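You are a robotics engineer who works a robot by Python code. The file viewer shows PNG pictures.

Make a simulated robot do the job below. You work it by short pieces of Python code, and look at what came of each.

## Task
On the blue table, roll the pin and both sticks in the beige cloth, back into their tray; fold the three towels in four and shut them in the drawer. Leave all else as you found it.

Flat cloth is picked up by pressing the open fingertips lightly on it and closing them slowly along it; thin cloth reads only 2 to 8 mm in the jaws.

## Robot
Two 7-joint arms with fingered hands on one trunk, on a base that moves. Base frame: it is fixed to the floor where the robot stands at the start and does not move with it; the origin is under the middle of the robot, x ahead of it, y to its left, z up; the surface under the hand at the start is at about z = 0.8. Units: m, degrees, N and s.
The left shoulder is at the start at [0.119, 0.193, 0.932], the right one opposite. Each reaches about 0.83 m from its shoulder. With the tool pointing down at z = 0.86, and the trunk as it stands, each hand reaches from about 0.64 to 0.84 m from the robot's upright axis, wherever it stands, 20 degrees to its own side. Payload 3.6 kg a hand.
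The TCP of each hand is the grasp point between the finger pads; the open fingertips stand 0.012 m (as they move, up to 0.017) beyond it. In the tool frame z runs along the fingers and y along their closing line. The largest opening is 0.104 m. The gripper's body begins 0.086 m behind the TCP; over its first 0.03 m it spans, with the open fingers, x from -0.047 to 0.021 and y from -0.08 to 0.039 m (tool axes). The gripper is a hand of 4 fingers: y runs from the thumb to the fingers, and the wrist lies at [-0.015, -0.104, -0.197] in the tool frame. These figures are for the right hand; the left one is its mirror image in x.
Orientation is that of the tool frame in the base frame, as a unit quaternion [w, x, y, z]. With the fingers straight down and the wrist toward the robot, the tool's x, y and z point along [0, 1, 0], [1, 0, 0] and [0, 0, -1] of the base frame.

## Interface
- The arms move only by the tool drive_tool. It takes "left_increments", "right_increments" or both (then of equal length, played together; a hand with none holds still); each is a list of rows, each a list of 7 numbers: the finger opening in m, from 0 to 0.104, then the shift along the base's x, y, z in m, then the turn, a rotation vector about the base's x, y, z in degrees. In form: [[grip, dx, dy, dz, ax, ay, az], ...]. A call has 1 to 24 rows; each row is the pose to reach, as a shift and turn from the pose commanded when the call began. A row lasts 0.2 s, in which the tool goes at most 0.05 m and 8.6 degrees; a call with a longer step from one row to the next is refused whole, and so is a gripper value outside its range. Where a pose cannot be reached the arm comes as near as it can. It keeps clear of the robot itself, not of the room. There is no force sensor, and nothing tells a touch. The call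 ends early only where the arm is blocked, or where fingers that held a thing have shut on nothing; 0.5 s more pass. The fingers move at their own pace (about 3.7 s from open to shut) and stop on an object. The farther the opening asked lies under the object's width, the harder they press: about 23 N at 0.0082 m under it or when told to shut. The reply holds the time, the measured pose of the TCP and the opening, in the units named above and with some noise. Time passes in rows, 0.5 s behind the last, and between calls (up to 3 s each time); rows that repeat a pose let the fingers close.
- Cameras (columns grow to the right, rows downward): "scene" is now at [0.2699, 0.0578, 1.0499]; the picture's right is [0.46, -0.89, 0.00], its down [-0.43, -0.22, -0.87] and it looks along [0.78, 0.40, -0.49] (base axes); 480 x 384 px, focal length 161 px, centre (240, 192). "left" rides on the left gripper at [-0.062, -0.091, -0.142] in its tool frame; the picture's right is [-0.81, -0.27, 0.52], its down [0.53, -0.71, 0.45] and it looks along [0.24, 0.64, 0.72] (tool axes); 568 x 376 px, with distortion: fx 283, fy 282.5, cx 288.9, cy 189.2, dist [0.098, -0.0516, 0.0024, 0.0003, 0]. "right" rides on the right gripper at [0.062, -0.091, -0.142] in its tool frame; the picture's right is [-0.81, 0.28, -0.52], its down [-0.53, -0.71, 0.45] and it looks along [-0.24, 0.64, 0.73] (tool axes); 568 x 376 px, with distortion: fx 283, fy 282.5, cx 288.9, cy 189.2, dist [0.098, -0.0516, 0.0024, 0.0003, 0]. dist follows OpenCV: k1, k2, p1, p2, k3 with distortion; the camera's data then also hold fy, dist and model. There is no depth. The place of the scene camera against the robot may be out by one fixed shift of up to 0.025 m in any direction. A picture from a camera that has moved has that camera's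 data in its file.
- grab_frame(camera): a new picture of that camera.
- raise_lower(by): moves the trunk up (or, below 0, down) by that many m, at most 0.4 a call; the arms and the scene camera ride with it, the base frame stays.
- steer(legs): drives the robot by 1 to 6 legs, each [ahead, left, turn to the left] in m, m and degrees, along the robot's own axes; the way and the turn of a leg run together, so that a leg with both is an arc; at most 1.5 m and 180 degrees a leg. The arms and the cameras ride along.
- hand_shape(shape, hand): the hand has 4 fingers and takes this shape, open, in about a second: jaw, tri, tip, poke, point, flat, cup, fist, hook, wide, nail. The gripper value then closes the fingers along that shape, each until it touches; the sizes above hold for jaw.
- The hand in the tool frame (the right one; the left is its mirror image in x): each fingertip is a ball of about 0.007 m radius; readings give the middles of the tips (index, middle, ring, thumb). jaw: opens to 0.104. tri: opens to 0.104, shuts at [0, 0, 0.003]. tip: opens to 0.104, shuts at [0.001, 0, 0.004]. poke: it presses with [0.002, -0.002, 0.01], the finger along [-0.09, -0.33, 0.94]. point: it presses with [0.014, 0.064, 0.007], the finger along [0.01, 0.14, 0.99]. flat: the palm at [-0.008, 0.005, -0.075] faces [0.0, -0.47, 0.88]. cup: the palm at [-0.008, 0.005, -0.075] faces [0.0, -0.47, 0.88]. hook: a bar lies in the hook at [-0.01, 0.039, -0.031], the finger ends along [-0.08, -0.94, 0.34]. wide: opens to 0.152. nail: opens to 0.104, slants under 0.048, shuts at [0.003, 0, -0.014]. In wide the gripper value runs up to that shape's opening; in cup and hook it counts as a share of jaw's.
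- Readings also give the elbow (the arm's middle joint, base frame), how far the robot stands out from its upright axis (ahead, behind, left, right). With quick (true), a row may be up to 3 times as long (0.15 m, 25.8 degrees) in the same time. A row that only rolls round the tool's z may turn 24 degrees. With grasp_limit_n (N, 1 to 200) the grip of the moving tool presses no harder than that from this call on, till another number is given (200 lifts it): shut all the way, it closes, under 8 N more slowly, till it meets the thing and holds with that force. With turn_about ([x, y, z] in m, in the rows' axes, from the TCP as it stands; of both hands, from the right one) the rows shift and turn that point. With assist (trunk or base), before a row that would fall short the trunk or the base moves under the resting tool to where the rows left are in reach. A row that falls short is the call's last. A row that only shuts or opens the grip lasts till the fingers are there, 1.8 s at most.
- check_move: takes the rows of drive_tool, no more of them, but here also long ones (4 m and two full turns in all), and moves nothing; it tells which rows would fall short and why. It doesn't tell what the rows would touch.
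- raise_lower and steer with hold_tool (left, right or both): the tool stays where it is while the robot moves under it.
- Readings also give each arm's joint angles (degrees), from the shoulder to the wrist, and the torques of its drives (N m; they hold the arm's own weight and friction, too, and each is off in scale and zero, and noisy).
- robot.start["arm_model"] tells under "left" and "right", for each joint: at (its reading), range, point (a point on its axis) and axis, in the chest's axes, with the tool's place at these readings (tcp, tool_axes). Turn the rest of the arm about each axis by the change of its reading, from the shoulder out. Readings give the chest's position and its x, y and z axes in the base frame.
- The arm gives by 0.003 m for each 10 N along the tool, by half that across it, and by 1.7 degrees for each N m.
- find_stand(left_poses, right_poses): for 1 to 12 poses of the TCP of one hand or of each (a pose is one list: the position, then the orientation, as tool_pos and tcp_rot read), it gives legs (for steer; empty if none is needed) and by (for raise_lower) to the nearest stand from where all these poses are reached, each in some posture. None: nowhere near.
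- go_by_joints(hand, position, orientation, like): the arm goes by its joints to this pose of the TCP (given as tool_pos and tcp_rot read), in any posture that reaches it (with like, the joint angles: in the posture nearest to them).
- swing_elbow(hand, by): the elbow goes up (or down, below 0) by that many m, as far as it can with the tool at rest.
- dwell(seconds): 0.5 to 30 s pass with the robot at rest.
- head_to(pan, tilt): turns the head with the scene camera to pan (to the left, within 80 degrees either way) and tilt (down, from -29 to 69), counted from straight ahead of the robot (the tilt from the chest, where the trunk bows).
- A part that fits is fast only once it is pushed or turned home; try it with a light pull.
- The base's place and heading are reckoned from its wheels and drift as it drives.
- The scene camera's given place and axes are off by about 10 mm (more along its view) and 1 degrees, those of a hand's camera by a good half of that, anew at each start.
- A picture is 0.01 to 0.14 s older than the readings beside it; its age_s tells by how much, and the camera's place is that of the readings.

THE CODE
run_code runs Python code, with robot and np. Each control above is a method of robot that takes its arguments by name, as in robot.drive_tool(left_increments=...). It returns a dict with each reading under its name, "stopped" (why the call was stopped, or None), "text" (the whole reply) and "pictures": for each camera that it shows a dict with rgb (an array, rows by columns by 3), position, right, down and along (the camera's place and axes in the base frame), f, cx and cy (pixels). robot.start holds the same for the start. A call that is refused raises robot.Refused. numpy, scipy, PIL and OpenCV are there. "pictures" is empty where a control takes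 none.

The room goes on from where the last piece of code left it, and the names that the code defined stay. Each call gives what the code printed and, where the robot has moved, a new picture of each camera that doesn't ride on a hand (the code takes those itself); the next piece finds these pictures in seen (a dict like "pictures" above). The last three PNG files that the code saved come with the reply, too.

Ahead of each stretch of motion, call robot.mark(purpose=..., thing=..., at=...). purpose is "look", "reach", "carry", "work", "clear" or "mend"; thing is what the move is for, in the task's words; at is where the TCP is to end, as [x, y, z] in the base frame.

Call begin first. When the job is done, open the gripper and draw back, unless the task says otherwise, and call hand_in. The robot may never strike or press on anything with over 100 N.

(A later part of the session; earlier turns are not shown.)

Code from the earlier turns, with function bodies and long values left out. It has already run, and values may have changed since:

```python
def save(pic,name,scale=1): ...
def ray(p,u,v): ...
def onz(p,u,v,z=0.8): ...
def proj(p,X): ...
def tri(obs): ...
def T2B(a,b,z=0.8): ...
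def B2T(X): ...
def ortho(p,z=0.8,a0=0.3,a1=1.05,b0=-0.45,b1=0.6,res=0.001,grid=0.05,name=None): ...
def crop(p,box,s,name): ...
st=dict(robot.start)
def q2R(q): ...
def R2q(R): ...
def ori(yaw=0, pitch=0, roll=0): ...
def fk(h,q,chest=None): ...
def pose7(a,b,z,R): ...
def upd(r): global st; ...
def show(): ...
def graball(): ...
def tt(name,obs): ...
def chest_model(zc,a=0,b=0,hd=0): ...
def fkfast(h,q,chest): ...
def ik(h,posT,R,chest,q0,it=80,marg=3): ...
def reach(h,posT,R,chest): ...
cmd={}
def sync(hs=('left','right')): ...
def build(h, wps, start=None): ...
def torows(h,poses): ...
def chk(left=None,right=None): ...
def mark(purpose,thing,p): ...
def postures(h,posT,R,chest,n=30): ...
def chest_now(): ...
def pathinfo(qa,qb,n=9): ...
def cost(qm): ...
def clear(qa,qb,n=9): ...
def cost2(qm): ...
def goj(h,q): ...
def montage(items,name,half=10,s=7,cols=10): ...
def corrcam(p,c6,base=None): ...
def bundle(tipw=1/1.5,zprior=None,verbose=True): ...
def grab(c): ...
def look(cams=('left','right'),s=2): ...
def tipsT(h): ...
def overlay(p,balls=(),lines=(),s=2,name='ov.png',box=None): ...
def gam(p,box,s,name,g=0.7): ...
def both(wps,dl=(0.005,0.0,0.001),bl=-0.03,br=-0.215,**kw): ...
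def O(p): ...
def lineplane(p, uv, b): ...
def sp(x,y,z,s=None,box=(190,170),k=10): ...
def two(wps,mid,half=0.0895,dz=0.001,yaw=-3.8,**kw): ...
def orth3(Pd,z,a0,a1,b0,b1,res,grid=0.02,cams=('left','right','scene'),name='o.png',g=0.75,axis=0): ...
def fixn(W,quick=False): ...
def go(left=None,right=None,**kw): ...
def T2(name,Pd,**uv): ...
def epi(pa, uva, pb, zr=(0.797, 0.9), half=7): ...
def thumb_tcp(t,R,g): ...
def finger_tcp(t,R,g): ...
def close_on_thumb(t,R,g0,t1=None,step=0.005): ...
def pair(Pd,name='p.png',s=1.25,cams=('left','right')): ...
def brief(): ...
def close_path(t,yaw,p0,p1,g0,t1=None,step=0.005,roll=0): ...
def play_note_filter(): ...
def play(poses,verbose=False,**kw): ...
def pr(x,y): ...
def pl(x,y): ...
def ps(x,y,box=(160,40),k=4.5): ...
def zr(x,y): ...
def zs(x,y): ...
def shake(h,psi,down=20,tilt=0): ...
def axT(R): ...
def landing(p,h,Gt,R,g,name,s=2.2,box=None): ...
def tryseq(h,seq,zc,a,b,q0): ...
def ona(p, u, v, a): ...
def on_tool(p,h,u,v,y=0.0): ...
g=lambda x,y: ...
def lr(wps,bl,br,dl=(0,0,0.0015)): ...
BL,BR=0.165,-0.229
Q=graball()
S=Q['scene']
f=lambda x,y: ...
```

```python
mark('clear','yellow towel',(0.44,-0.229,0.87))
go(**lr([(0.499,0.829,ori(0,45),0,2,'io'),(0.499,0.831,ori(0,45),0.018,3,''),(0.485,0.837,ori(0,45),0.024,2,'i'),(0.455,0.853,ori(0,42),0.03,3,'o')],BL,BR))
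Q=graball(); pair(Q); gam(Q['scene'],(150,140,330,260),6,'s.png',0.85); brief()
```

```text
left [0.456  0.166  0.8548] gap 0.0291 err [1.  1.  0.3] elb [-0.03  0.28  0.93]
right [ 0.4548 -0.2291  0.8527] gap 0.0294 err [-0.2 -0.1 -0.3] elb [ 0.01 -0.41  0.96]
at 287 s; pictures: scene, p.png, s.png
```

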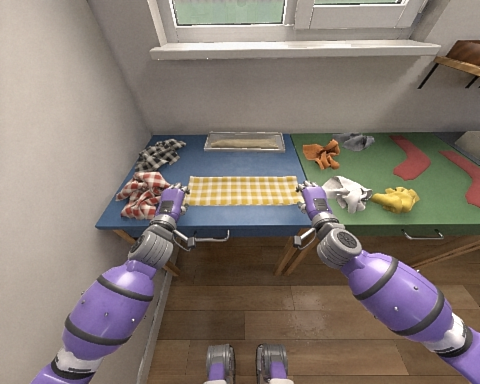

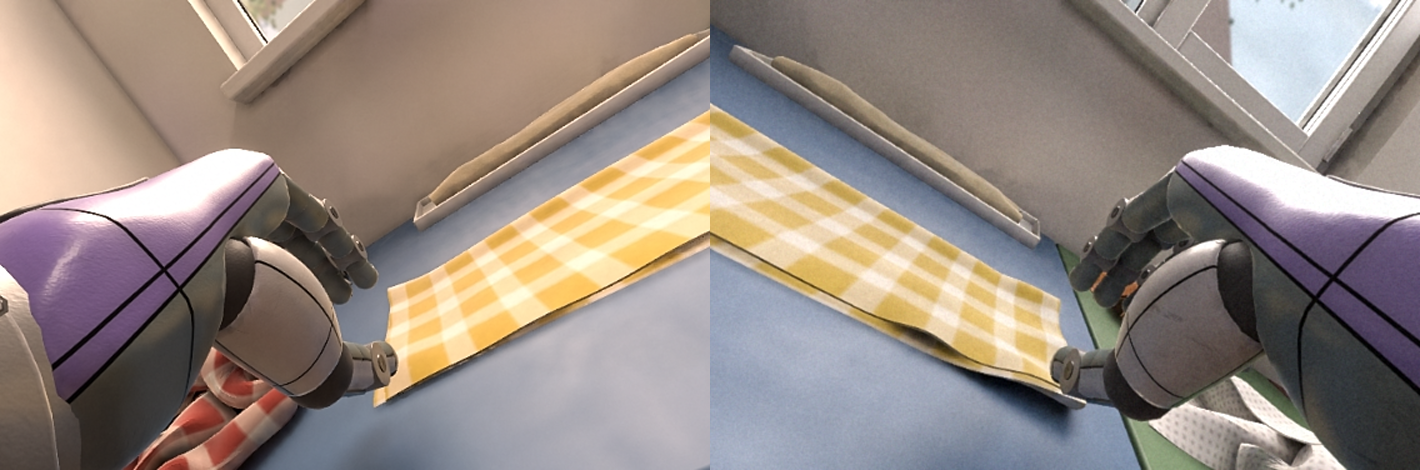

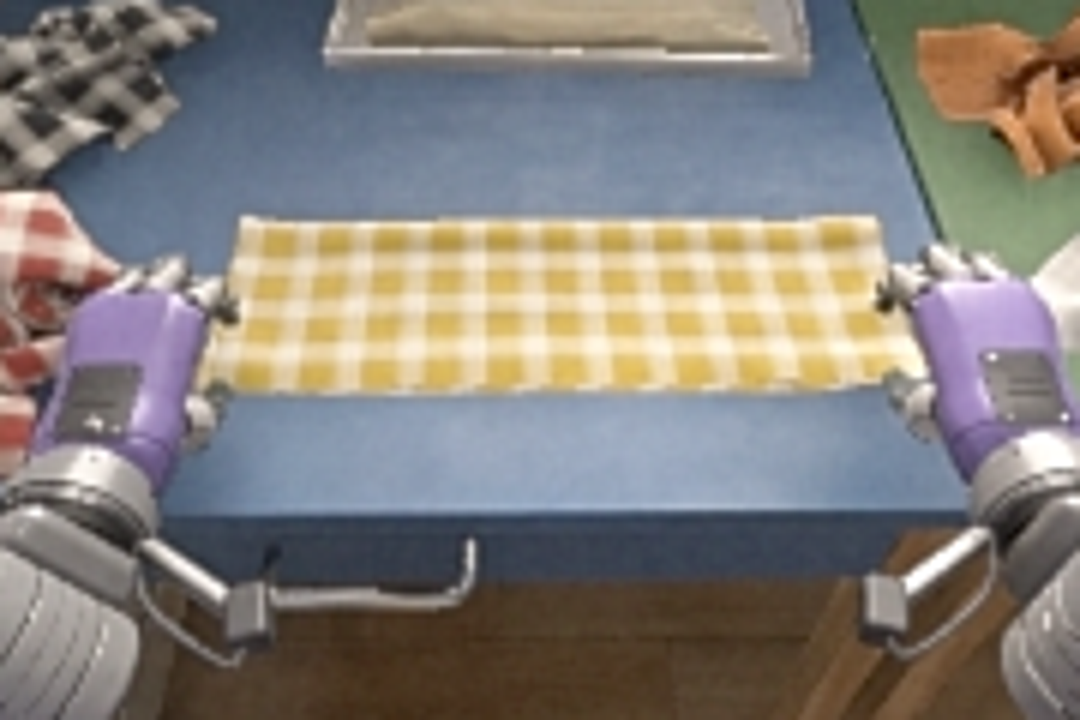

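```python
S=Q['scene']; f=lambda x,y:(150+x/6,140+y/6)
for af in (0.382,0.392,0.402):
    p1=ona(S,*f(471,541),af); p2=ona(S,*f(273,552),af); bot=ona(S,*f(600,580),af)
    print(af,'posts',np.round(p1,3),np.round(p2,3),'front bottom',np.round(bot,3),'bar',np.round(B2T(onz(S,*f(370,599),p1[2])),3))
print('edge',np.round(B2T(onz(S,*f(370,515),0.80)),3),np.round(B2T(onz(S,*f(850,510),0.80)),3))
gam(S,(170,215,300,260),9,'s.png',0.6)
ortho(S,0.806,0.35,0.70,-0.35,0.30,0.0007,0.05,'o.png')
ch=chest_now(); q=np.array(st['left_joint angles'])
for pit in (70,55,40):
    qq=q.copy(); out=[]
    for a in (0.36,0.28,0.2,0.12,0.06):
        qq,e,el=ik('left',(a,0.08,0.72),ori(0,pit),ch,qq); out.append('%.2f:%.3f'%(a,e))
    print(pit,out,np.round(qq),np.round(el,2))
```

```text
0.382 posts [0.382 0.02  0.761] [0.382 0.142 0.751] front bottom [ 0.382 -0.06   0.703] bar [0.346 0.077 0.761]
0.392 posts [0.392 0.022 0.741] [0.392 0.148 0.731] front bottom [ 0.392 -0.061  0.681] bar [0.355 0.081 0.741]
0.402 posts [0.402 0.023 0.721] [0.402 0.154 0.711] front bottom [ 0.402 -0.062  0.659] bar [0.364 0.085 0.721]
edge [0.379 0.075 0.8  ] [ 0.377 -0.199  0.8  ]
70 ['0.36:0.000', '0.28:0.000', '0.20:0.000', '0.12:0.000', '0.06:0.000'] [-19. -17.  20.  59. -25.  96.   7.] [-0.19  0.07  0.98]
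55 ['0.36:0.000', '0.28:0.000', '0.20:0.000', '0.12:0.000', '0.06:0.000'] [-32. -19.  14.  80. -25.  72.  10.] [-0.23  0.06  1.03]
40 ['0.36:0.000', '0.28:0.000', '0.20:0.000', '0.12:0.000', '0.06:0.000'] [-42. -20.   8.  98. -28.  49.  14.] [-0.26  0.05  1.07]
at 287 s; pictures: s.png, o.png
```

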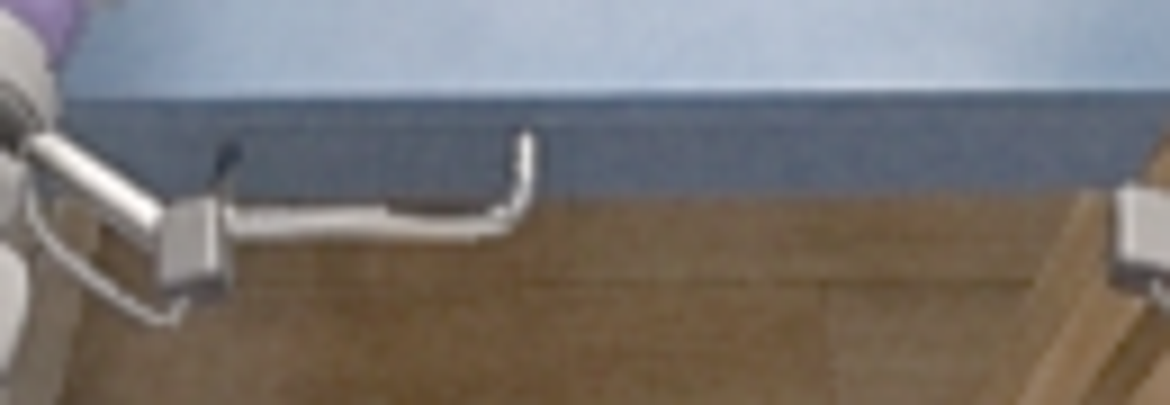

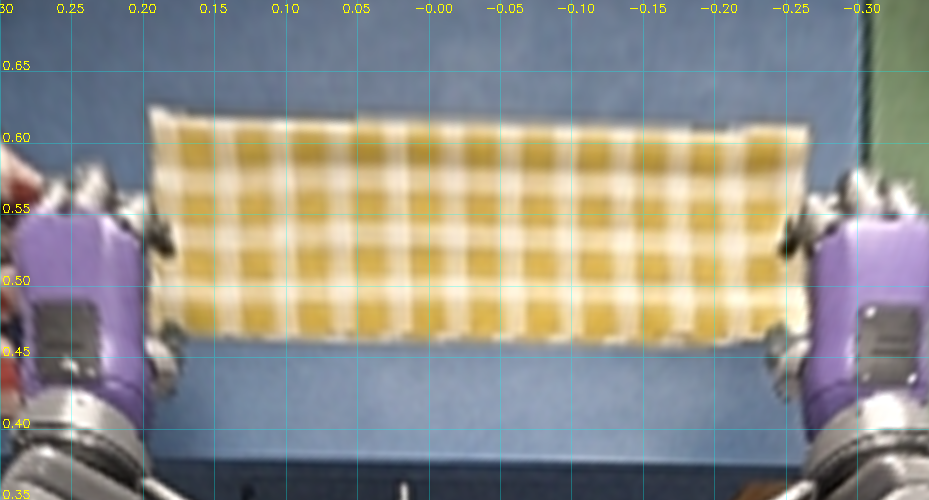

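```python
import re
def short(r):
    t=r['text']; return t.split('\n')[0][:330]
def chk2(**kw):
    import io,contextlib
    with contextlib.redirect_stdout(io.StringIO()):
        r=chk(**kw)
    return short(r)
for pit in (70,50):
  for yaw in (0,-20):
    for aend in (0.25,0.15,0.07):
        print(pit,yaw,aend,chk2(left=[((0.30,0.10,0.84),ori(yaw,pit),0.03,4),((0.30,0.08,0.735),None,0.03,3),((aend,0.08,0.735),None,0.03,6)]))
```

```text
70 0 0.25 every row is in reach
70 0 0.15 left hand would fall short: row 12, 13 (row 12: the arm would meet the robot's body; short by 0.003 m and 0.0 degrees; the last pose is in reach with the trunk moved by -0.1 m; with assist the robot looks for a place from which the rows are in reach)
70 0 0.07 left hand would fall short: row 11, 12, 13 (row 11: the arm would meet the robot's body; short by 0.031 m and 0.0 degrees; no clear posture reaches the last pose from here; it does with the base -0.071 m ahead and -0.071 to the left; with assist the robot looks for a place from which the rows are in reach)
70 -20 0.25 every row is in reach
70 -20 0.15 every row is in reach
70 -20 0.07 left hand would fall short: row 12, 13 (row 12: the arm would meet the robot's body; short by 0.031 m and 0.0 degrees; the last pose is in reach with the trunk moved by -0.15 m; with assist the robot looks for a place from which the rows are in reach)
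50 0 0.25 every row is in reach
50 0 0.15 every row is in reach
50 0 0.07 left hand would fall short: row 12, 13 (row 12: the arm would meet the robot's body; short by 0.019 m and 0.0 degrees; no clear posture reaches the last pose from here; it does with the base -0.1 m ahead and 0.0 to the left; it does with the tool turned by [-21.0, 13.0, -16.0] degrees about the base axes; with assist the robot l
50 -20 0.25 every row is in reach
50 -20 0.15 every row is in reach
50 -20 0.07 left hand would fall short: row 13 (row 13: the arm would meet the robot's body; short by 0.031 m and 0.0 degrees; the last pose is in reach with the trunk moved by -0.05 m; with assist the robot looks for a place from which the rows are in reach)
at 287 s; pictures: scene
```

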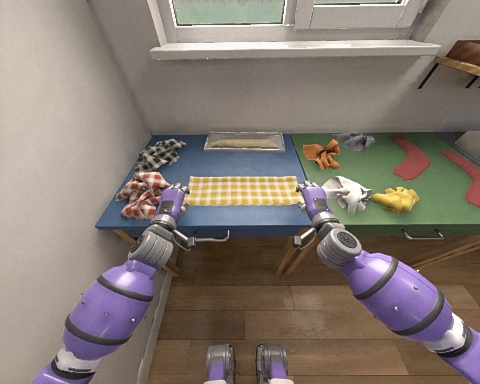

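```python
mark('reach','drawer',(0.355,0.08,0.735))
go(left=[((0.34,0.115,0.85),ori(0,48),0.034,4,'i'),((0.29,0.08,0.775),ori(0,55),0.034,4,'o')])
H1=graball(); gam(H1['left'],(0,0,568,376),2.2,'l.png',0.6); gam(H1['scene'],(150,190,290,290),7,'s.png',0.7); brief()
```

```text
left [0.291  0.08   0.7755] gap 0.0339 err [1.  0.  0.5] elb [-0.13  0.25  0.94]
right [ 0.4548 -0.2291  0.8527] gap 0.0294 err [-0.2 -0.1 -0.3] elb [ 0.01 -0.41  0.96]
at 290 s; pictures: scene, l.png, s.png
```

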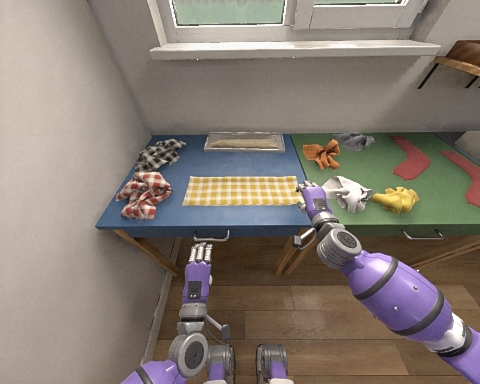

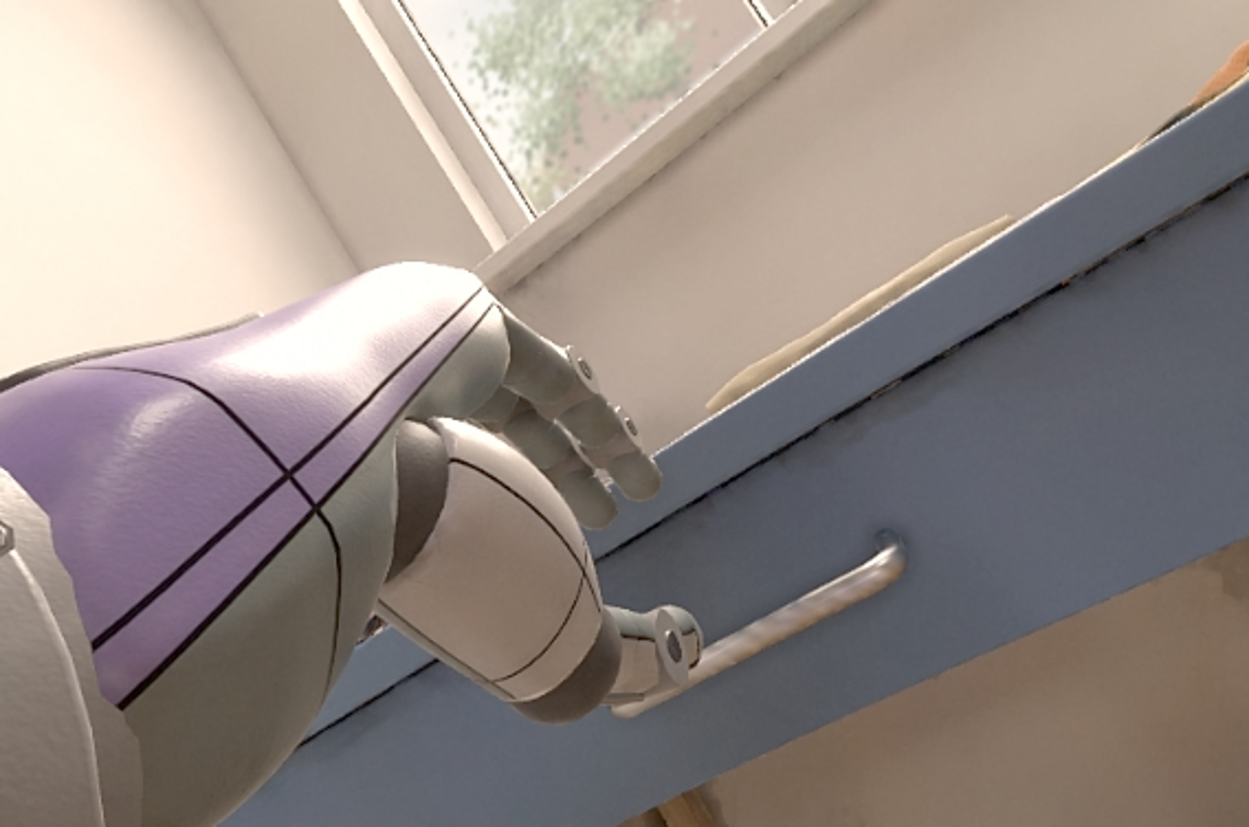

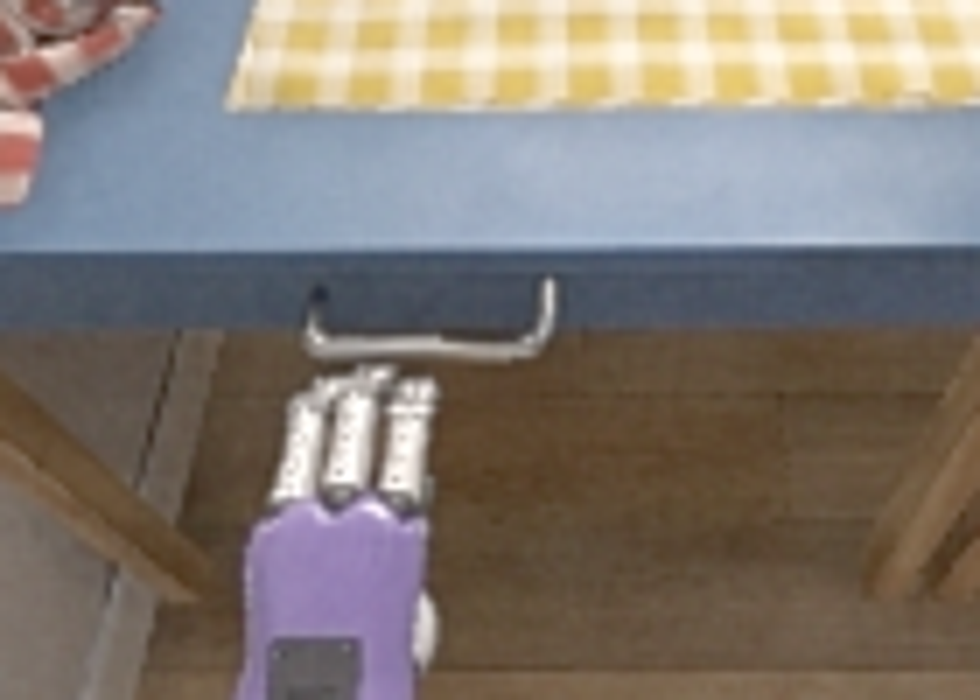

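```python
S=H1['scene'];Lc=H1['left']; f=lambda x,y:(150+x/7,190+y/7); g=lambda x,y:(x/2.2,y/2.2)
pr_=tt('post root',[(S,*f(549,282)),(Lc,*g(888,543))])
c1=tt('bar right',[(S,*f(533,347)),(Lc,*g(884,567))])
c2=tt('bar left',[(S,*f(320,347)),(Lc,*g(626,706))])
# bar line: intersect scene ray at bar middle with plane of the bar seen from the left camera
for a in (0.345,0.35,0.355,0.36):
    print(a,np.round(ona(S,*f(430,348),a),4),np.round(ona(Lc,*g(770,630),a),4))
for n,pt in dict(top=(900,300),gap=(900,378),bot=(1000,652)).items():
    print(n,np.round(ona(Lc,*g(*pt),0.379),3),np.round(ona(Lc,*g(*pt),0.392),3))
print('bar dia',np.linalg.norm(ona(Lc,*g(764,619),0.355)-ona(Lc,*g(777,642),0.355)))
```

```text
post root [0.4031 0.0252 0.7184] [0.0013 0.0013]
bar right [0.3635 0.0308 0.7221] [0. 0.]
bar left [0.3662 0.1467 0.7199] [0.0009 0.0009]
0.345 [0.345  0.0775 0.7648] [0.345  0.074  0.7259]
0.35 [0.35   0.0797 0.7535] [0.35   0.0753 0.7245]
0.355 [0.355  0.082  0.7422] [0.355  0.0766 0.723 ]
0.36 [0.36   0.0842 0.731 ] [0.36   0.0779 0.7216]
top [ 0.379 -0.026  0.8  ] [ 0.392 -0.029  0.8  ]
gap [ 0.379 -0.011  0.775] [ 0.392 -0.013  0.775]
bot [0.379 0.014 0.674] [0.392 0.014 0.668]
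bar dia 0.009030803550572708
at 290 s; pictures: none, as the robot has not moved
```

```python
mark('reach','drawer',(0.37,0.08,0.718))
go(left=[((0.335,0.08,0.734),ori(0,64),0.03,3,'i'),((0.3695,0.08,0.7178),ori(0,65),0.026,3,'o'),(None,None,0.0,1),(None,None,0.0,1)],grasp_limit_n=200)
brief(); print(st['left_joint torques'])
H2=look(('left',))
```

```text
left [0.3727 0.0811 0.7153] gap 0.0 err [ 3.2  1.1 -2.5] elb [-0.02  0.22  0.91]
right [ 0.4553 -0.2291  0.8524] gap 0.0294 err [ 0.3 -0.1 -0.6] elb [ 0.01 -0.41  0.96]
[2.71, 0.34, 1.22, 8.81, -0.78, -2.89, 0.16]
at 294 s; pictures: scene, left.png
```

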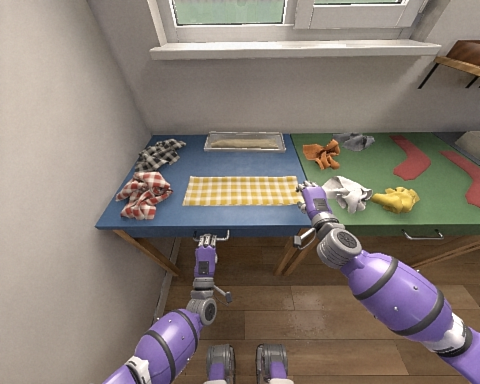

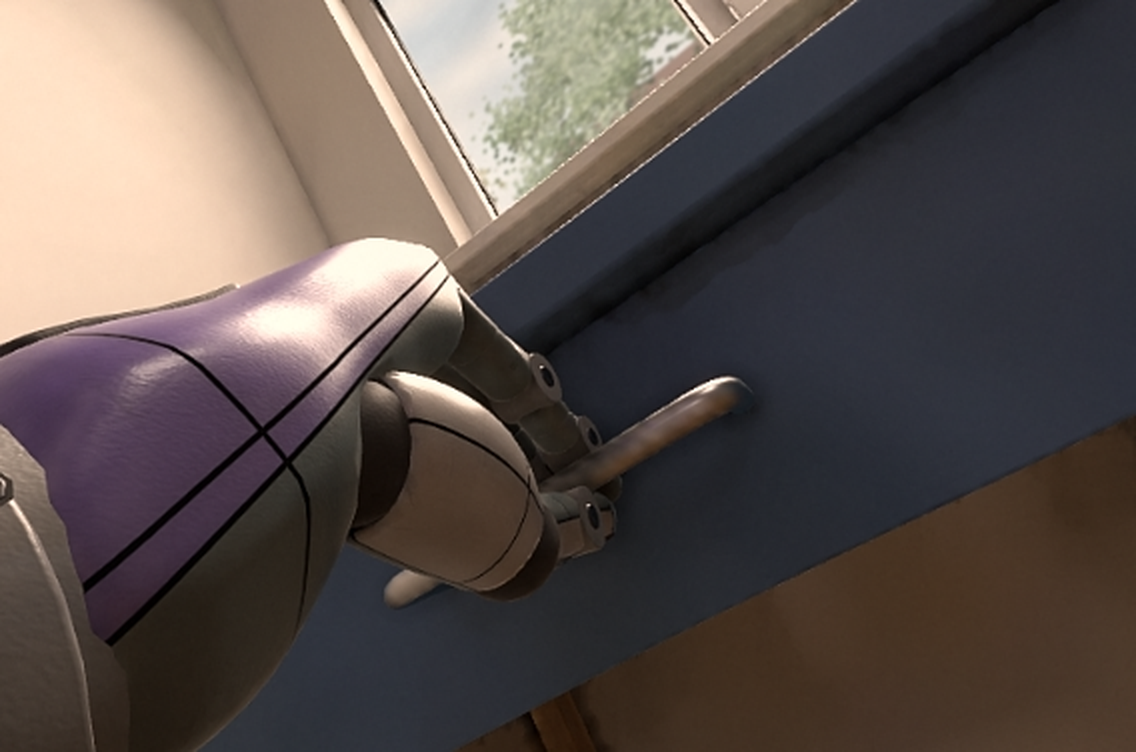

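```python
mark('work','drawer',(0.135,0.081,0.715))
go(left=[((0.33,0.081,0.716),None,0.0,4,'i'),((0.135,0.081,0.7145),ori(0,48),0.0,9,'o')])
brief(); print(st['left_joint torques'])
H2=graball(); gam(H2['scene'],(80,170,340,384),4.5,'s.png',0.7)
```

```text
left [0.1407 0.0833 0.7126] gap 0.0 err [ 5.7  2.3 -1.9] elb [-0.18  0.26  0.98]
right [ 0.4553 -0.229   0.8524] gap 0.0294 err [ 0.3  0.  -0.6] elb [ 0.01 -0.41  0.96]
[-8.62, 1.68, -5.84, 5.89, -1.0, -1.52, 0.22]
at 297 s; pictures: scene, s.png
```

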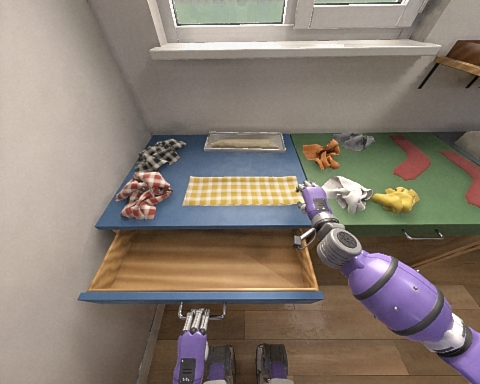

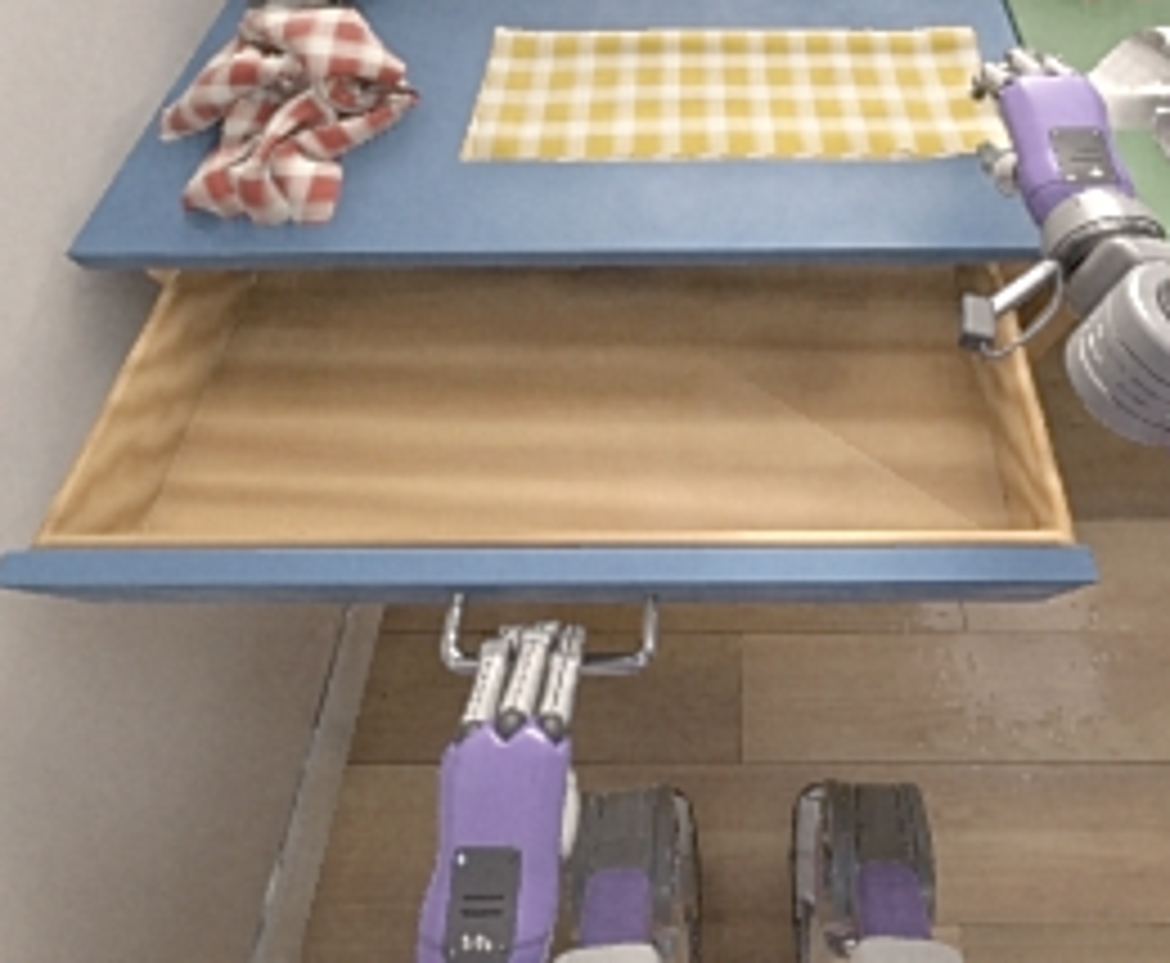

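```python
S=H2['scene']; f=lambda x,y:(80+x/4.5,170+y/4.5)
for z in (0.773,0.765,0.755):
    print(z,{n:np.round(B2T(onz(S,*f(*p),z)),3)[:2].tolist() for n,p in dict(FL=(52,535),FR=(1058,530),BL=(180,272),BR=(988,266),frontL=(8,553),frontR=(1085,548),fo=(550,581)).items()})
for z in (0.67,0.68,0.69):
    print(z,{n:np.round(B2T(onz(S,*f(*p),z)),3)[:2].tolist() for n,p in dict(FL=(148,528),BL=(252,280),FR=(1010,520),BR=(957,272)).items()})
gam(H2['left'],(0,0,568,376),2,'l.png',0.6)
```

```text
0.773 {'FL': [0.201, 0.404], 'FR': [0.194, -0.231], 'BL': [0.383, 0.408], 'BR': [0.375, -0.233], 'frontL': [0.191, 0.426], 'frontR': [0.185, -0.244], 'fo': [0.172, 0.083]}
0.765 {'FL': [0.202, 0.411], 'FR': [0.196, -0.234], 'BL': [0.387, 0.415], 'BR': [0.379, -0.236], 'frontL': [0.193, 0.433], 'frontR': [0.186, -0.248], 'fo': [0.173, 0.085]}
0.755 {'FL': [0.204, 0.419], 'FR': [0.197, -0.238], 'BL': [0.392, 0.423], 'BR': [0.384, -0.24], 'frontL': [0.194, 0.442], 'frontR': [0.187, -0.252], 'fo': [0.174, 0.087]}
0.67 {'FL': [0.222, 0.418], 'BL': [0.427, 0.421], 'FR': [0.218, -0.237], 'BR': [0.422, -0.243]}
0.68 {'FL': [0.221, 0.411], 'BL': [0.422, 0.414], 'FR': [0.216, -0.234], 'BR': [0.417, -0.239]}
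0.69 {'FL': [0.219, 0.403], 'BL': [0.417, 0.407], 'FR': [0.215, -0.23], 'BR': [0.412, -0.236]}
at 297 s; pictures: l.png
```

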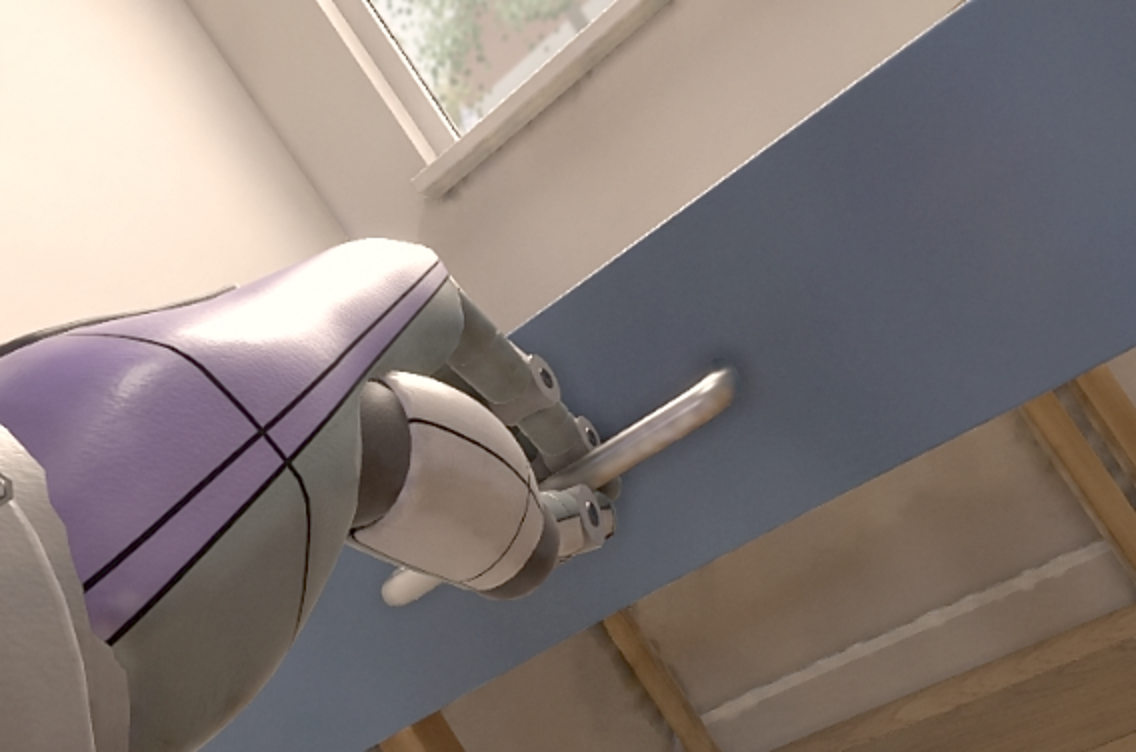

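```python
for aend,pit,yaw in ((0.11,42,0),(0.09,36,-8),(0.07,30,-12),(0.05,25,-15),(0.03,25,-15)):
    print(aend,pit,yaw,chk2(left=[((aend,0.082,0.7135),ori(yaw,pit),0.0,5)])[:150])
go(left=[((0.112,0.082,0.7135),ori(0,42),0.0,4,'io')]); brief(); print(st['left_joint torques'])
```

```text
0.11 42 0 left hand would fall short: row 3, 4, 5 (row 3: the arm would meet the robot's body; short by 0.007 m and 2.0 degrees; no clear posture reaches the la
0.09 36 -8 every row is in reach
0.07 30 -12 every row is in reach
0.05 25 -15 every row is in reach
0.03 25 -15 left hand would fall short: row 3, 4, 5 (row 3: the arm would meet the robot's body; short by 0.013 m and 3.0 degrees; the last pose is in reach with 
CHECK: left hand would fall short: row 3, 4 (row 3: the arm would meet the robot's body; short by 0.006 m and 2.0 degrees; no clear posture reaches the last pose from here; it does with the base -0.1 m ahead and 0.0 to the left; it does with the tool turned by [-10.0, -5.0, -10.0] degrees about the base axes; with assist the robot looks for a place from which the rows are in reach)
left fingertips at the last pose, as now bent (base frame): [[0.075, 0.119, 0.713], [0.065, 0.131, 0.712], [0.059, 0.148, 0.716], [0.066, 0.12, 0.709]]
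Traceback (most recent call last):
  File "code124", line 3, in <module>
    go(left=[((0.112,0.082,0.7135),ori(0,42),0.0,4,'io')]); brief(); print(st['left_joint torques'])
    ~~^^^^^^^^^^^^^^^^^^^^^^^^^^^^^^^^^^^^^^^^^^^^^^^^^^^^
  File "code70", line 16, in go
    return play({h:build(h,W[h]) for h in W},**kw)
  File "code77", line 12, in play
    print('CHECK:',c['text'][:700]); raise RuntimeError('not in reach, nothing moved')
                                     ^^^^^^^^^^^^^^^^^^^^^^^^^^^^^^^^^^^^^^^^^^^^^^^^^
RuntimeError: not in reach, nothing moved
at 297 s; pictures: scene
```

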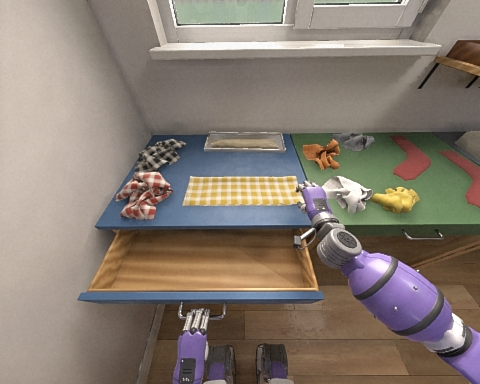

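```python
upd(robot.steer(legs=[[-0.08,0,0]],hold_tool='left')); sync(('left','right')); cmd['left'][2]=0.0; cmd['right'][2]=0.03
show()
p=cmd['left'][0]; print(p)
go(left=[((p[0]-0.025,p[1],p[2]),None,0.0,4,'io')]); brief(); print(st['left_joint torques'])
```

```text
left pos [0.14   0.0827 0.7124] ypr [-0.1 48.   0.1] gap 0.0 elbow [-0.2241  0.2601  0.956 ] q [-9.2, 23.2, -38.6, 94.1, -119.6, -52.5, 131.2]
right pos [ 0.3751 -0.2308  0.8525] ypr [-0.4 41.9  0.2] gap 0.0294 elbow [-0.0688 -0.4126  0.96  ] q [20.3, 38.2, -30.7, 113.9, -43.8, -39.8, 78.3]
robot [-0.1396 -0.0401] 0.5 chest [-0.0989 -0.0383  1.2233] bow 23.8 travel [-0.445, 0.091] out [0.55, 0.26, 0.38, 0.45] head [0.0, 50.0] t 298.8 stopped None
[0.14   0.0827 0.7124]
left [0.1199 0.0831 0.712 ] gap 0.0 err [ 4.9  0.4 -0.4] elb [-0.23  0.26  0.96]
right [ 0.3758 -0.2309  0.8522] gap 0.0294 err [ 0.7 -0.1 -0.3] elb [-0.07 -0.41  0.96]
[-7.4, 3.2, -3.54, 5.59, -0.51, -1.43, 0.1]
at 300 s; pictures: scene
```

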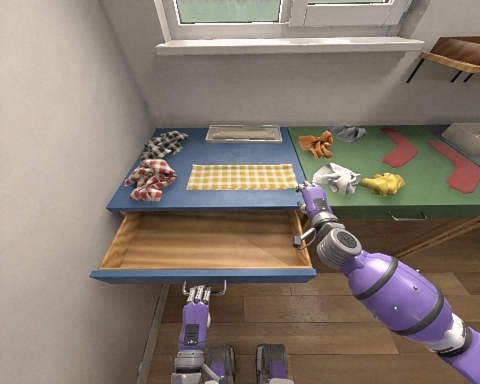

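```python
mark('work','drawer',(0.03,0.083,0.712))
for i in range(5):
    p=cmd['left'][0]; pit=48-3*(i+1); 
    w=[((p[0]-0.018,p[1],p[2]),ori(-1.5*max(0,i-1),pit),0.0,2)]
    c=chk2(left=w)
    if not c.startswith('every'): print(c); break
    go(left=w,check=False)
    e=B2T(np.array(st['left_tool_pos']))-cmd['left'][0]
    print(i,np.round(cmd['left'][0],3),np.round(e*1000,1),st['left_joint torques'])
    if e[0]>0.009: break
H3=graball(); gam(H3['scene'],(80,160,340,340),4.5,'s.png',0.7)
```

```text
0 [0.097 0.083 0.712] [ 5.1  0.4 -0.7] [-7.92, 2.04, -4.68, 5.57, -0.61, -1.0, 0.12]
1 [0.079 0.083 0.712] [ 5.   0.6 -1. ] [-9.29, 2.91, -5.25, 6.28, -0.44, -0.51, 0.09]
2 [0.061 0.083 0.712] [ 4.7  0.7 -1.1] [-9.26, 2.27, -5.63, 6.77, -0.77, -0.77, 0.2]
3 [0.043 0.083 0.712] [ 4.9  0.8 -1.3] [-9.36, 2.75, -6.46, 6.42, -0.78, -0.45, 0.17]
4 [0.025 0.083 0.712] [ 4.9  0.9 -1.6] [-10.31, 3.25, -6.12, 6.9, -0.62, -0.28, 0.13]
at 304 s; pictures: scene, s.png
```

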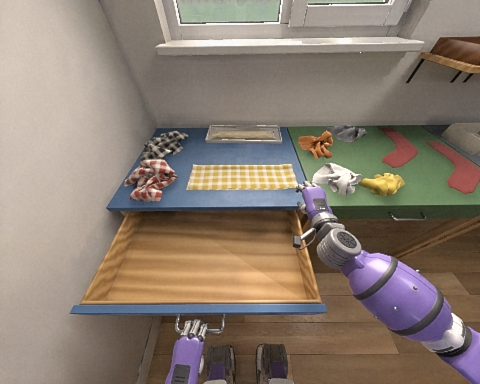

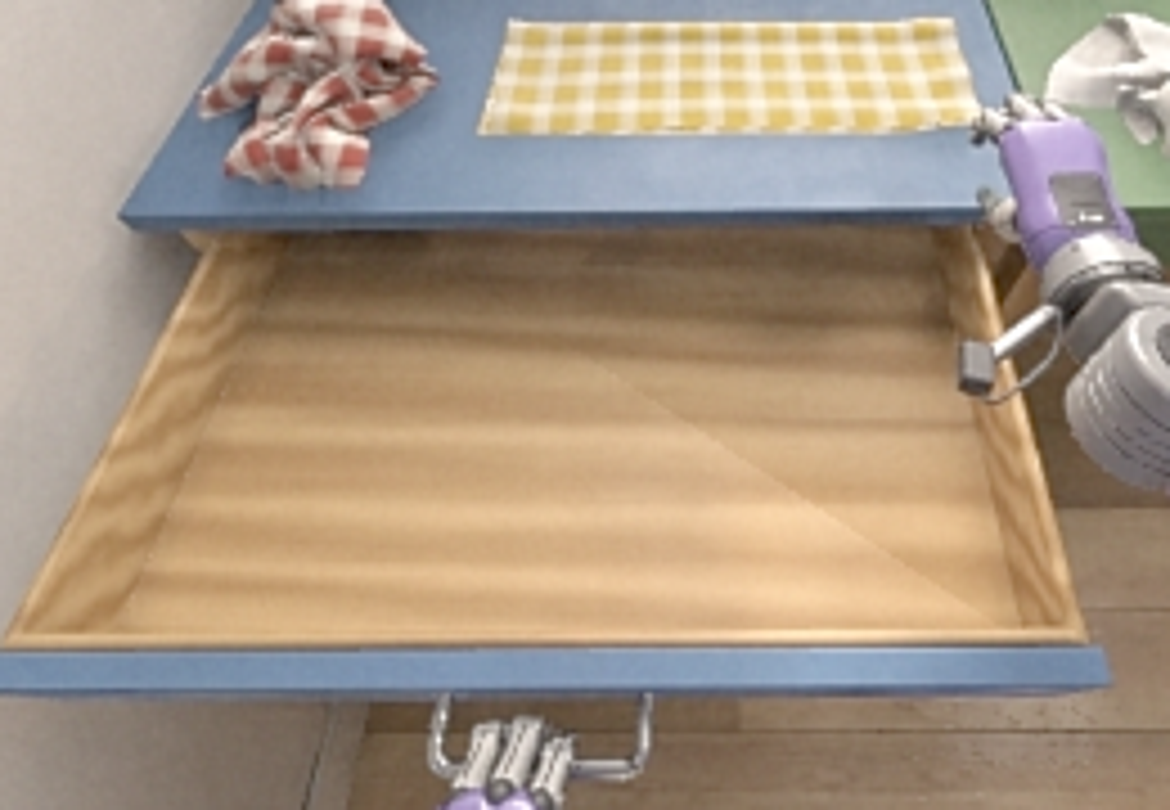

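```python
qL=np.array(st['left_joint angles']); q0=np.array([50,30,-30,90,0,-40,0.])
def tryseq(h,seq,zc,a,b,q0):
    ch=chest_model(zc,a,b); q=q0.copy(); out=[]
    for p,R in seq:
        q,e,el=ik(h,p,R,ch,q)
        out.append('%.3f q4=%3.0f q6=%4.0f eb=%.2f'%(e,q[3],q[5],el[1]))
    return out
seq=[((0.538,-0.035,0.812),ori(-90,1)),((0.50,-0.08,1.05),ori(-90,10)),((0.31,-0.19,0.95),ori(-90,20)),((0.31,0.0,0.70),ori(-90,35))]
for a in (-0.14,-0.08):
  for zc in (1.2236,1.15,1.08,1.0):
    print(a,zc,np.round(B2T(chest_model(zc,a,-0.04)[0]),3),tryseq('left',seq,zc,a,-0.04,q0))
seq=[((0.538,-0.035,0.812),ori(90,1)),((0.50,0.05,1.05),ori(90,10)),((0.31,0.28,0.95),ori(90,20)),((0.31,0.08,0.70),ori(90,35))]
for a in (-0.14,-0.08):
  for zc in (1.2236,1.15,1.08,1.0):
    print('R',a,zc,tryseq('right',seq,zc,a,-0.04,q0))
```

```text
-0.14 1.2236 [-0.103 -0.04   1.224] ['0.072 q4= 20 q6= -67 eb=0.10', '0.005 q4=  6 q6= -83 eb=0.11', '0.106 q4=  5 q6= -80 eb=0.03', '0.013 q4=  5 q6= -83 eb=0.17']
-0.14 1.15 [-0.083 -0.04   1.15 ] ['0.033 q4= 20 q6= -74 eb=0.10', '0.000 q4= 30 q6= -88 eb=0.14', '0.000 q4=100 q6= -63 eb=0.21', '0.000 q4= 72 q6= -63 eb=0.29']
-0.14 1.08 [-0.067 -0.04   1.08 ] ['0.009 q4=  5 q6= -80 eb=0.13', '0.006 q4=  5 q6= -94 eb=0.09', '0.141 q4=  5 q6= -92 eb=0.02', '0.248 q4=  5 q6= -79 eb=0.02']
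-0.14 1.0 [-0.048 -0.04   1.   ] ['0.000 q4= 34 q6= -89 eb=0.15', '0.002 q4= 11 q6= -99 eb=0.10', '0.143 q4=  5 q6= -97 eb=0.02', '0.260 q4=  5 q6= -90 eb=0.02']
-0.08 1.2236 [-0.043 -0.04   1.224] ['0.016 q4= 23 q6= -67 eb=0.10', '0.000 q4= 60 q6= -78 eb=0.20', '0.000 q4=106 q6= -52 eb=0.24', '0.000 q4= 62 q6= -60 eb=0.28']
-0.08 1.15 [-0.023 -0.04   1.15 ] ['0.000 q4= 43 q6= -75 eb=0.18', '0.000 q4= 66 q6= -86 eb=0.20', '0.000 q4=114 q6= -63 eb=0.22', '0.000 q4= 87 q6= -55 eb=0.33']
-0.08 1.08 [-0.007 -0.04   1.08 ] ['0.000 q4= 58 q6= -82 eb=0.20', '0.000 q4= 65 q6= -92 eb=0.19', '0.000 q4=117 q6= -72 eb=0.20', '0.000 q4=104 q6= -53 eb=0.36']
-0.08 1.0 [ 0.012 -0.04   1.   ] ['0.000 q4= 67 q6= -90 eb=0.21', '0.000 q4= 59 q6=-100 eb=0.17', '0.000 q4=117 q6= -81 eb=0.17', '0.000 q4=119 q6= -57 eb=0.37']
R -0.14 1.2236 ['0.073 q4= 20 q6= -67 eb=-0.17', '0.015 q4=  9 q6= -79 eb=-0.18', '0.142 q4=  5 q6= -70 eb=-0.10', '0.007 q4=  5 q6= -68 eb=-0.17']
R -0.14 1.15 ['0.034 q4= 20 q6= -74 eb=-0.17', '0.001 q4= 11 q6= -85 eb=-0.16', '0.000 q4= 70 q6= -53 eb=-0.14', '0.000 q4= 68 q6= -47 eb=-0.29']
R -0.14 1.08 ['0.010 q4= 20 q6= -80 eb=-0.17', '0.001 q4= 11 q6= -90 eb=-0.16', '0.000 q4= 75 q6= -59 eb=-0.14', '0.000 q4= 87 q6= -42 eb=-0.33']
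R -0.14 1.0 ['0.000 q4= 32 q6= -88 eb=-0.22', '0.012 q4=  5 q6= -95 eb=-0.17', '0.187 q4=  5 q6= -87 eb=-0.10', '0.138 q4=  5 q6= -90 eb=-0.16']
R -0.08 1.2236 ['0.018 q4= 22 q6= -67 eb=-0.18', '0.000 q4= 55 q6= -76 eb=-0.24', '0.000 q4= 77 q6= -46 eb=-0.16', '0.000 q4= 58 q6= -46 eb=-0.27']
R -0.08 1.15 ['0.000 q4= 42 q6= -74 eb=-0.25', '0.000 q4= 61 q6= -83 eb=-0.25', '0.000 q4= 85 q6= -56 eb=-0.15', '0.000 q4= 84 q6= -36 eb=-0.33']
R -0.08 1.08 ['0.000 q4= 58 q6= -81 eb=-0.28', '0.000 q4= 60 q6= -90 eb=-0.24', '0.000 q4= 89 q6= -63 eb=-0.14', '0.000 q4=101 q6= -32 eb=-0.36']
R -0.08 1.0 ['0.000 q4= 67 q6= -90 eb=-0.29', '0.000 q4= 54 q6= -96 eb=-0.22', '0.000 q4= 89 q6= -70 eb=-0.12', '0.000 q4=116 q6= -37 eb=-0.38']
at 304 s; pictures: none, as the robot has not moved
```

```python
mark('clear','drawer',(0.02,0.09,0.82))
p=cmd['left'][0]
L=[((0.03,0.083,0.711),None,0.026,4),((0.016,0.086,0.738),None,0.026,2,'i'),((0.02,0.095,0.80),ori(-10,28),0.03,2),((0.16,0.06,0.91),ori(-45,12),0.04,4),((0.42,-0.02,0.965),ori(-90,1),0.045,6,'o')]
Rr=[(None,None,0.03,8),((0.30,-0.38,0.99),ori(0,35),0.04,10,'io')]
print(chk2(left=L,right=Rr))
```

```text
left hand would fall short: row 7, 8, 9, 10, 11, 12, 13, 14, 15, 16, 17, 18 (row 7: the arm would meet the robot's body; short by 0.027 m and 3.0 degrees; another posture of the arm reaches the last pose; with assist the robot looks for a place from which the rows are in reach)
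at 304 s; pictures: scene
```

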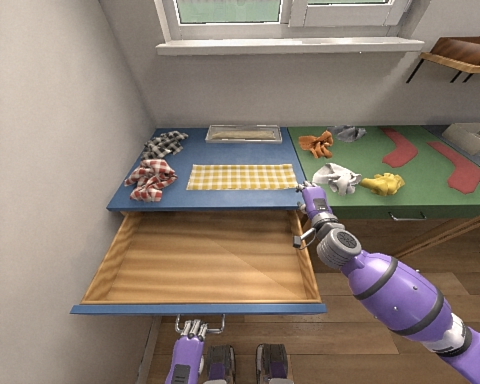

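```python
opts=[[((0.03,0.083,0.711),None,0.026,4),((0.019,0.088,0.737),ori(-9,33),0.026,2,'i'),((0.03,0.125,0.80),ori(-30,33),0.03,3),((0.16,0.10,0.89),ori(-55,20),0.04,4),((0.42,-0.02,0.965),ori(-90,1),0.045,7,'o')],
[((0.03,0.083,0.711),None,0.026,4),((0.019,0.088,0.737),ori(-9,33),0.026,2,'i'),((0.03,0.11,0.80),ori(-22,36),0.03,2),((0.16,0.09,0.87),ori(-45,25),0.04,4),((0.42,-0.02,0.965),ori(-90,1),0.045,7,'o')]]
for L in opts:
    n=sum(w[3] for w in L)
    Rr=[(None,None,0.03,9),((0.30,-0.38,0.99),ori(0,35),0.04,n-9,'io')]
    print(chk2(left=L,right=Rr))
    q=np.array(st['left_joint angles'])
    for w in L:
        q,e,el=ik('left',w[0],w[1] if w[1] is not None else cmd['left'][1],chest_now(),q); print(np.round(el,2),end=' ')
    print()
```

```text
every row is in reach
[-0.28  0.29  1.02] [-0.28  0.32  1.04] [-0.2   0.43  1.12] [-0.06  0.46  1.17] [0.2  0.26 1.13] 
every row is in reach
[-0.28  0.29  1.02] [-0.28  0.32  1.04] [-0.24  0.4   1.09] [-0.08  0.45  1.13] [0.21 0.27 1.17]
at 304 s; pictures: scene
```

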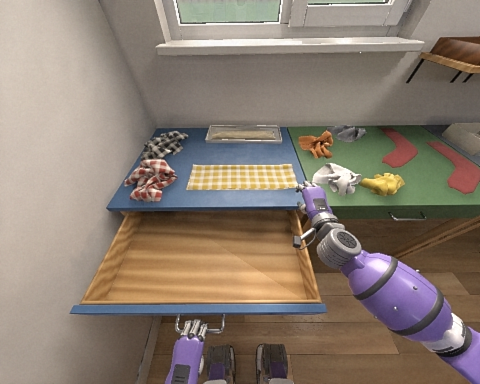

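```python
def elb(h,W,ch=None,q=None):
    ch=chest_now() if ch is None else ch
    q=np.array(st[h+'_joint angles']) if q is None else q
    p0,R0=cmd[h][0],cmd[h][1]; out=[]
    for w in W:
        p0=w[0] if w[0] is not None else p0; R0=w[1] if w[1] is not None else R0
        q,e,el=ik(h,p0,R0,ch,q); out.append((round(float(e),3),round(float(el[1]),2),int(q[3])))
    return out
for y1,p1,b1 in ((-14,42,0.095),(-18,45,0.10),(-12,50,0.11),(-8,50,0.13)):
    L=[((0.03,0.083,0.711),None,0.026,4),((0.019,0.088,0.737),ori(-9,36),0.026,2,'i'),((0.035,b1,0.805),ori(y1,p1),0.028,3),((0.19,0.07,0.825),ori(-12,42),0.03,4),((0.34,0.02,0.88),ori(-35,25),0.04,4),((0.43,-0.03,0.94),ori(-90,1),0.045,7,'o')]
    n=sum(w[3] for w in L)
    Rr=[(None,None,0.03,9),((0.30,-0.38,0.99),ori(0,35),0.04,n-9,'io')]
    print(y1,p1,b1,chk2(left=L,right=Rr)[:160],elb('left',L))
```

```text
-14 42 0.095 left hand would fall short: row 10, 11, 12, 13, 14, 15, 16, 17, 18, 19, 20, 21, 22, 23, 24 (row 10: the arm would meet the robot's body; short by 0.037 m and 0. [(0.0, 0.29, 106), (0.0, 0.32, 109), (0.0, 0.36, 121), (0.0, 0.28, 126), (0.0, 0.37, 120), (0.0, 0.25, 64)]
-18 45 0.1 every row is in reach [(0.0, 0.29, 106), (0.0, 0.32, 109), (0.0, 0.38, 119), (0.0, 0.28, 126), (0.0, 0.37, 120), (0.0, 0.25, 64)]
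-12 50 0.11 every row is in reach [(0.0, 0.29, 106), (0.0, 0.32, 109), (0.0, 0.36, 114), (0.0, 0.28, 126), (0.0, 0.37, 120), (0.0, 0.25, 64)]
-8 50 0.13 every row is in reach [(0.0, 0.29, 106), (0.0, 0.32, 109), (0.0, 0.36, 113), (0.0, 0.28, 126), (0.0, 0.37, 120), (0.0, 0.25, 64)]
at 304 s; pictures: scene
```

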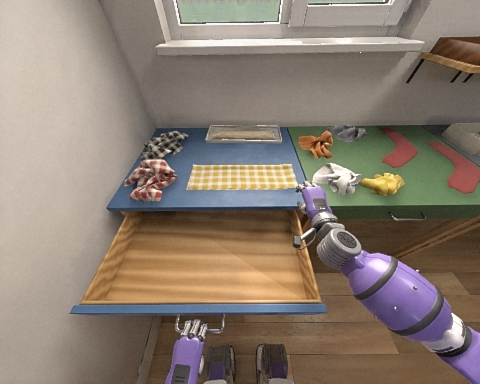

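```python
L=[((0.03,0.083,0.711),None,0.026,4),((0.019,0.088,0.737),ori(-9,36),0.026,2,'i'),((0.032,0.112,0.81),ori(-12,50),0.028,3),((0.19,0.07,0.83),ori(-10,42),0.03,4),((0.35,0.01,0.88),ori(-32,25),0.04,4),((0.44,-0.035,0.955),ori(-90,1),0.045,7,'o')]
Rr=[(None,None,0.03,9),((0.30,-0.38,1.0),ori(0,35),0.04,15,'io')]
go(left=L,right=Rr); brief()
mark('reach','yellow towel',(0.538,-0.035,0.86))
upd(robot.steer(legs=[[0.055,0,0]]))
upd(robot.raise_lower(by=-0.09)); sync(('left','right')); cmd['left'][2]=0.045; cmd['right'][2]=0.04
show()
Q=graball(); gam(Q['left'],(0,0,568,376),2,'l.png',0.8)
```

```text
left [ 0.4396 -0.0356  0.9555] gap 0.0435 err [-0.4 -0.6  0.5] elb [0.21 0.23 1.14]
right [ 0.3001 -0.3799  1.0006] gap 0.0394 err [0.1 0.1 0.6] elb [-0.15 -0.53  1.15]
left pos [ 0.4953 -0.0346  0.8658] ypr [-89.9   1.4   0.3] gap 0.0435 elbow [0.2662 0.2113 0.983 ] q [90.3, 13.7, -42.3, 69.3, 76.0, -86.5, -51.7]
right pos [ 0.3551 -0.379   0.9116] ypr [ 0.3 35.1 -0.1] gap 0.0394 elbow [-0.1171 -0.4806  0.971 ] q [-12.9, 50.0, 34.5, 141.3, 22.3, -36.5, 38.7]
robot [-0.0847 -0.0339] 0.6 chest [-0.0237 -0.038   1.1331] bow 31.3 travel [-0.355, 0.181] out [0.65, 0.27, 0.32, 0.52] head [0.0, 50.0] t 313.2 stopped None
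at 313 s; pictures: scene, l.png
```

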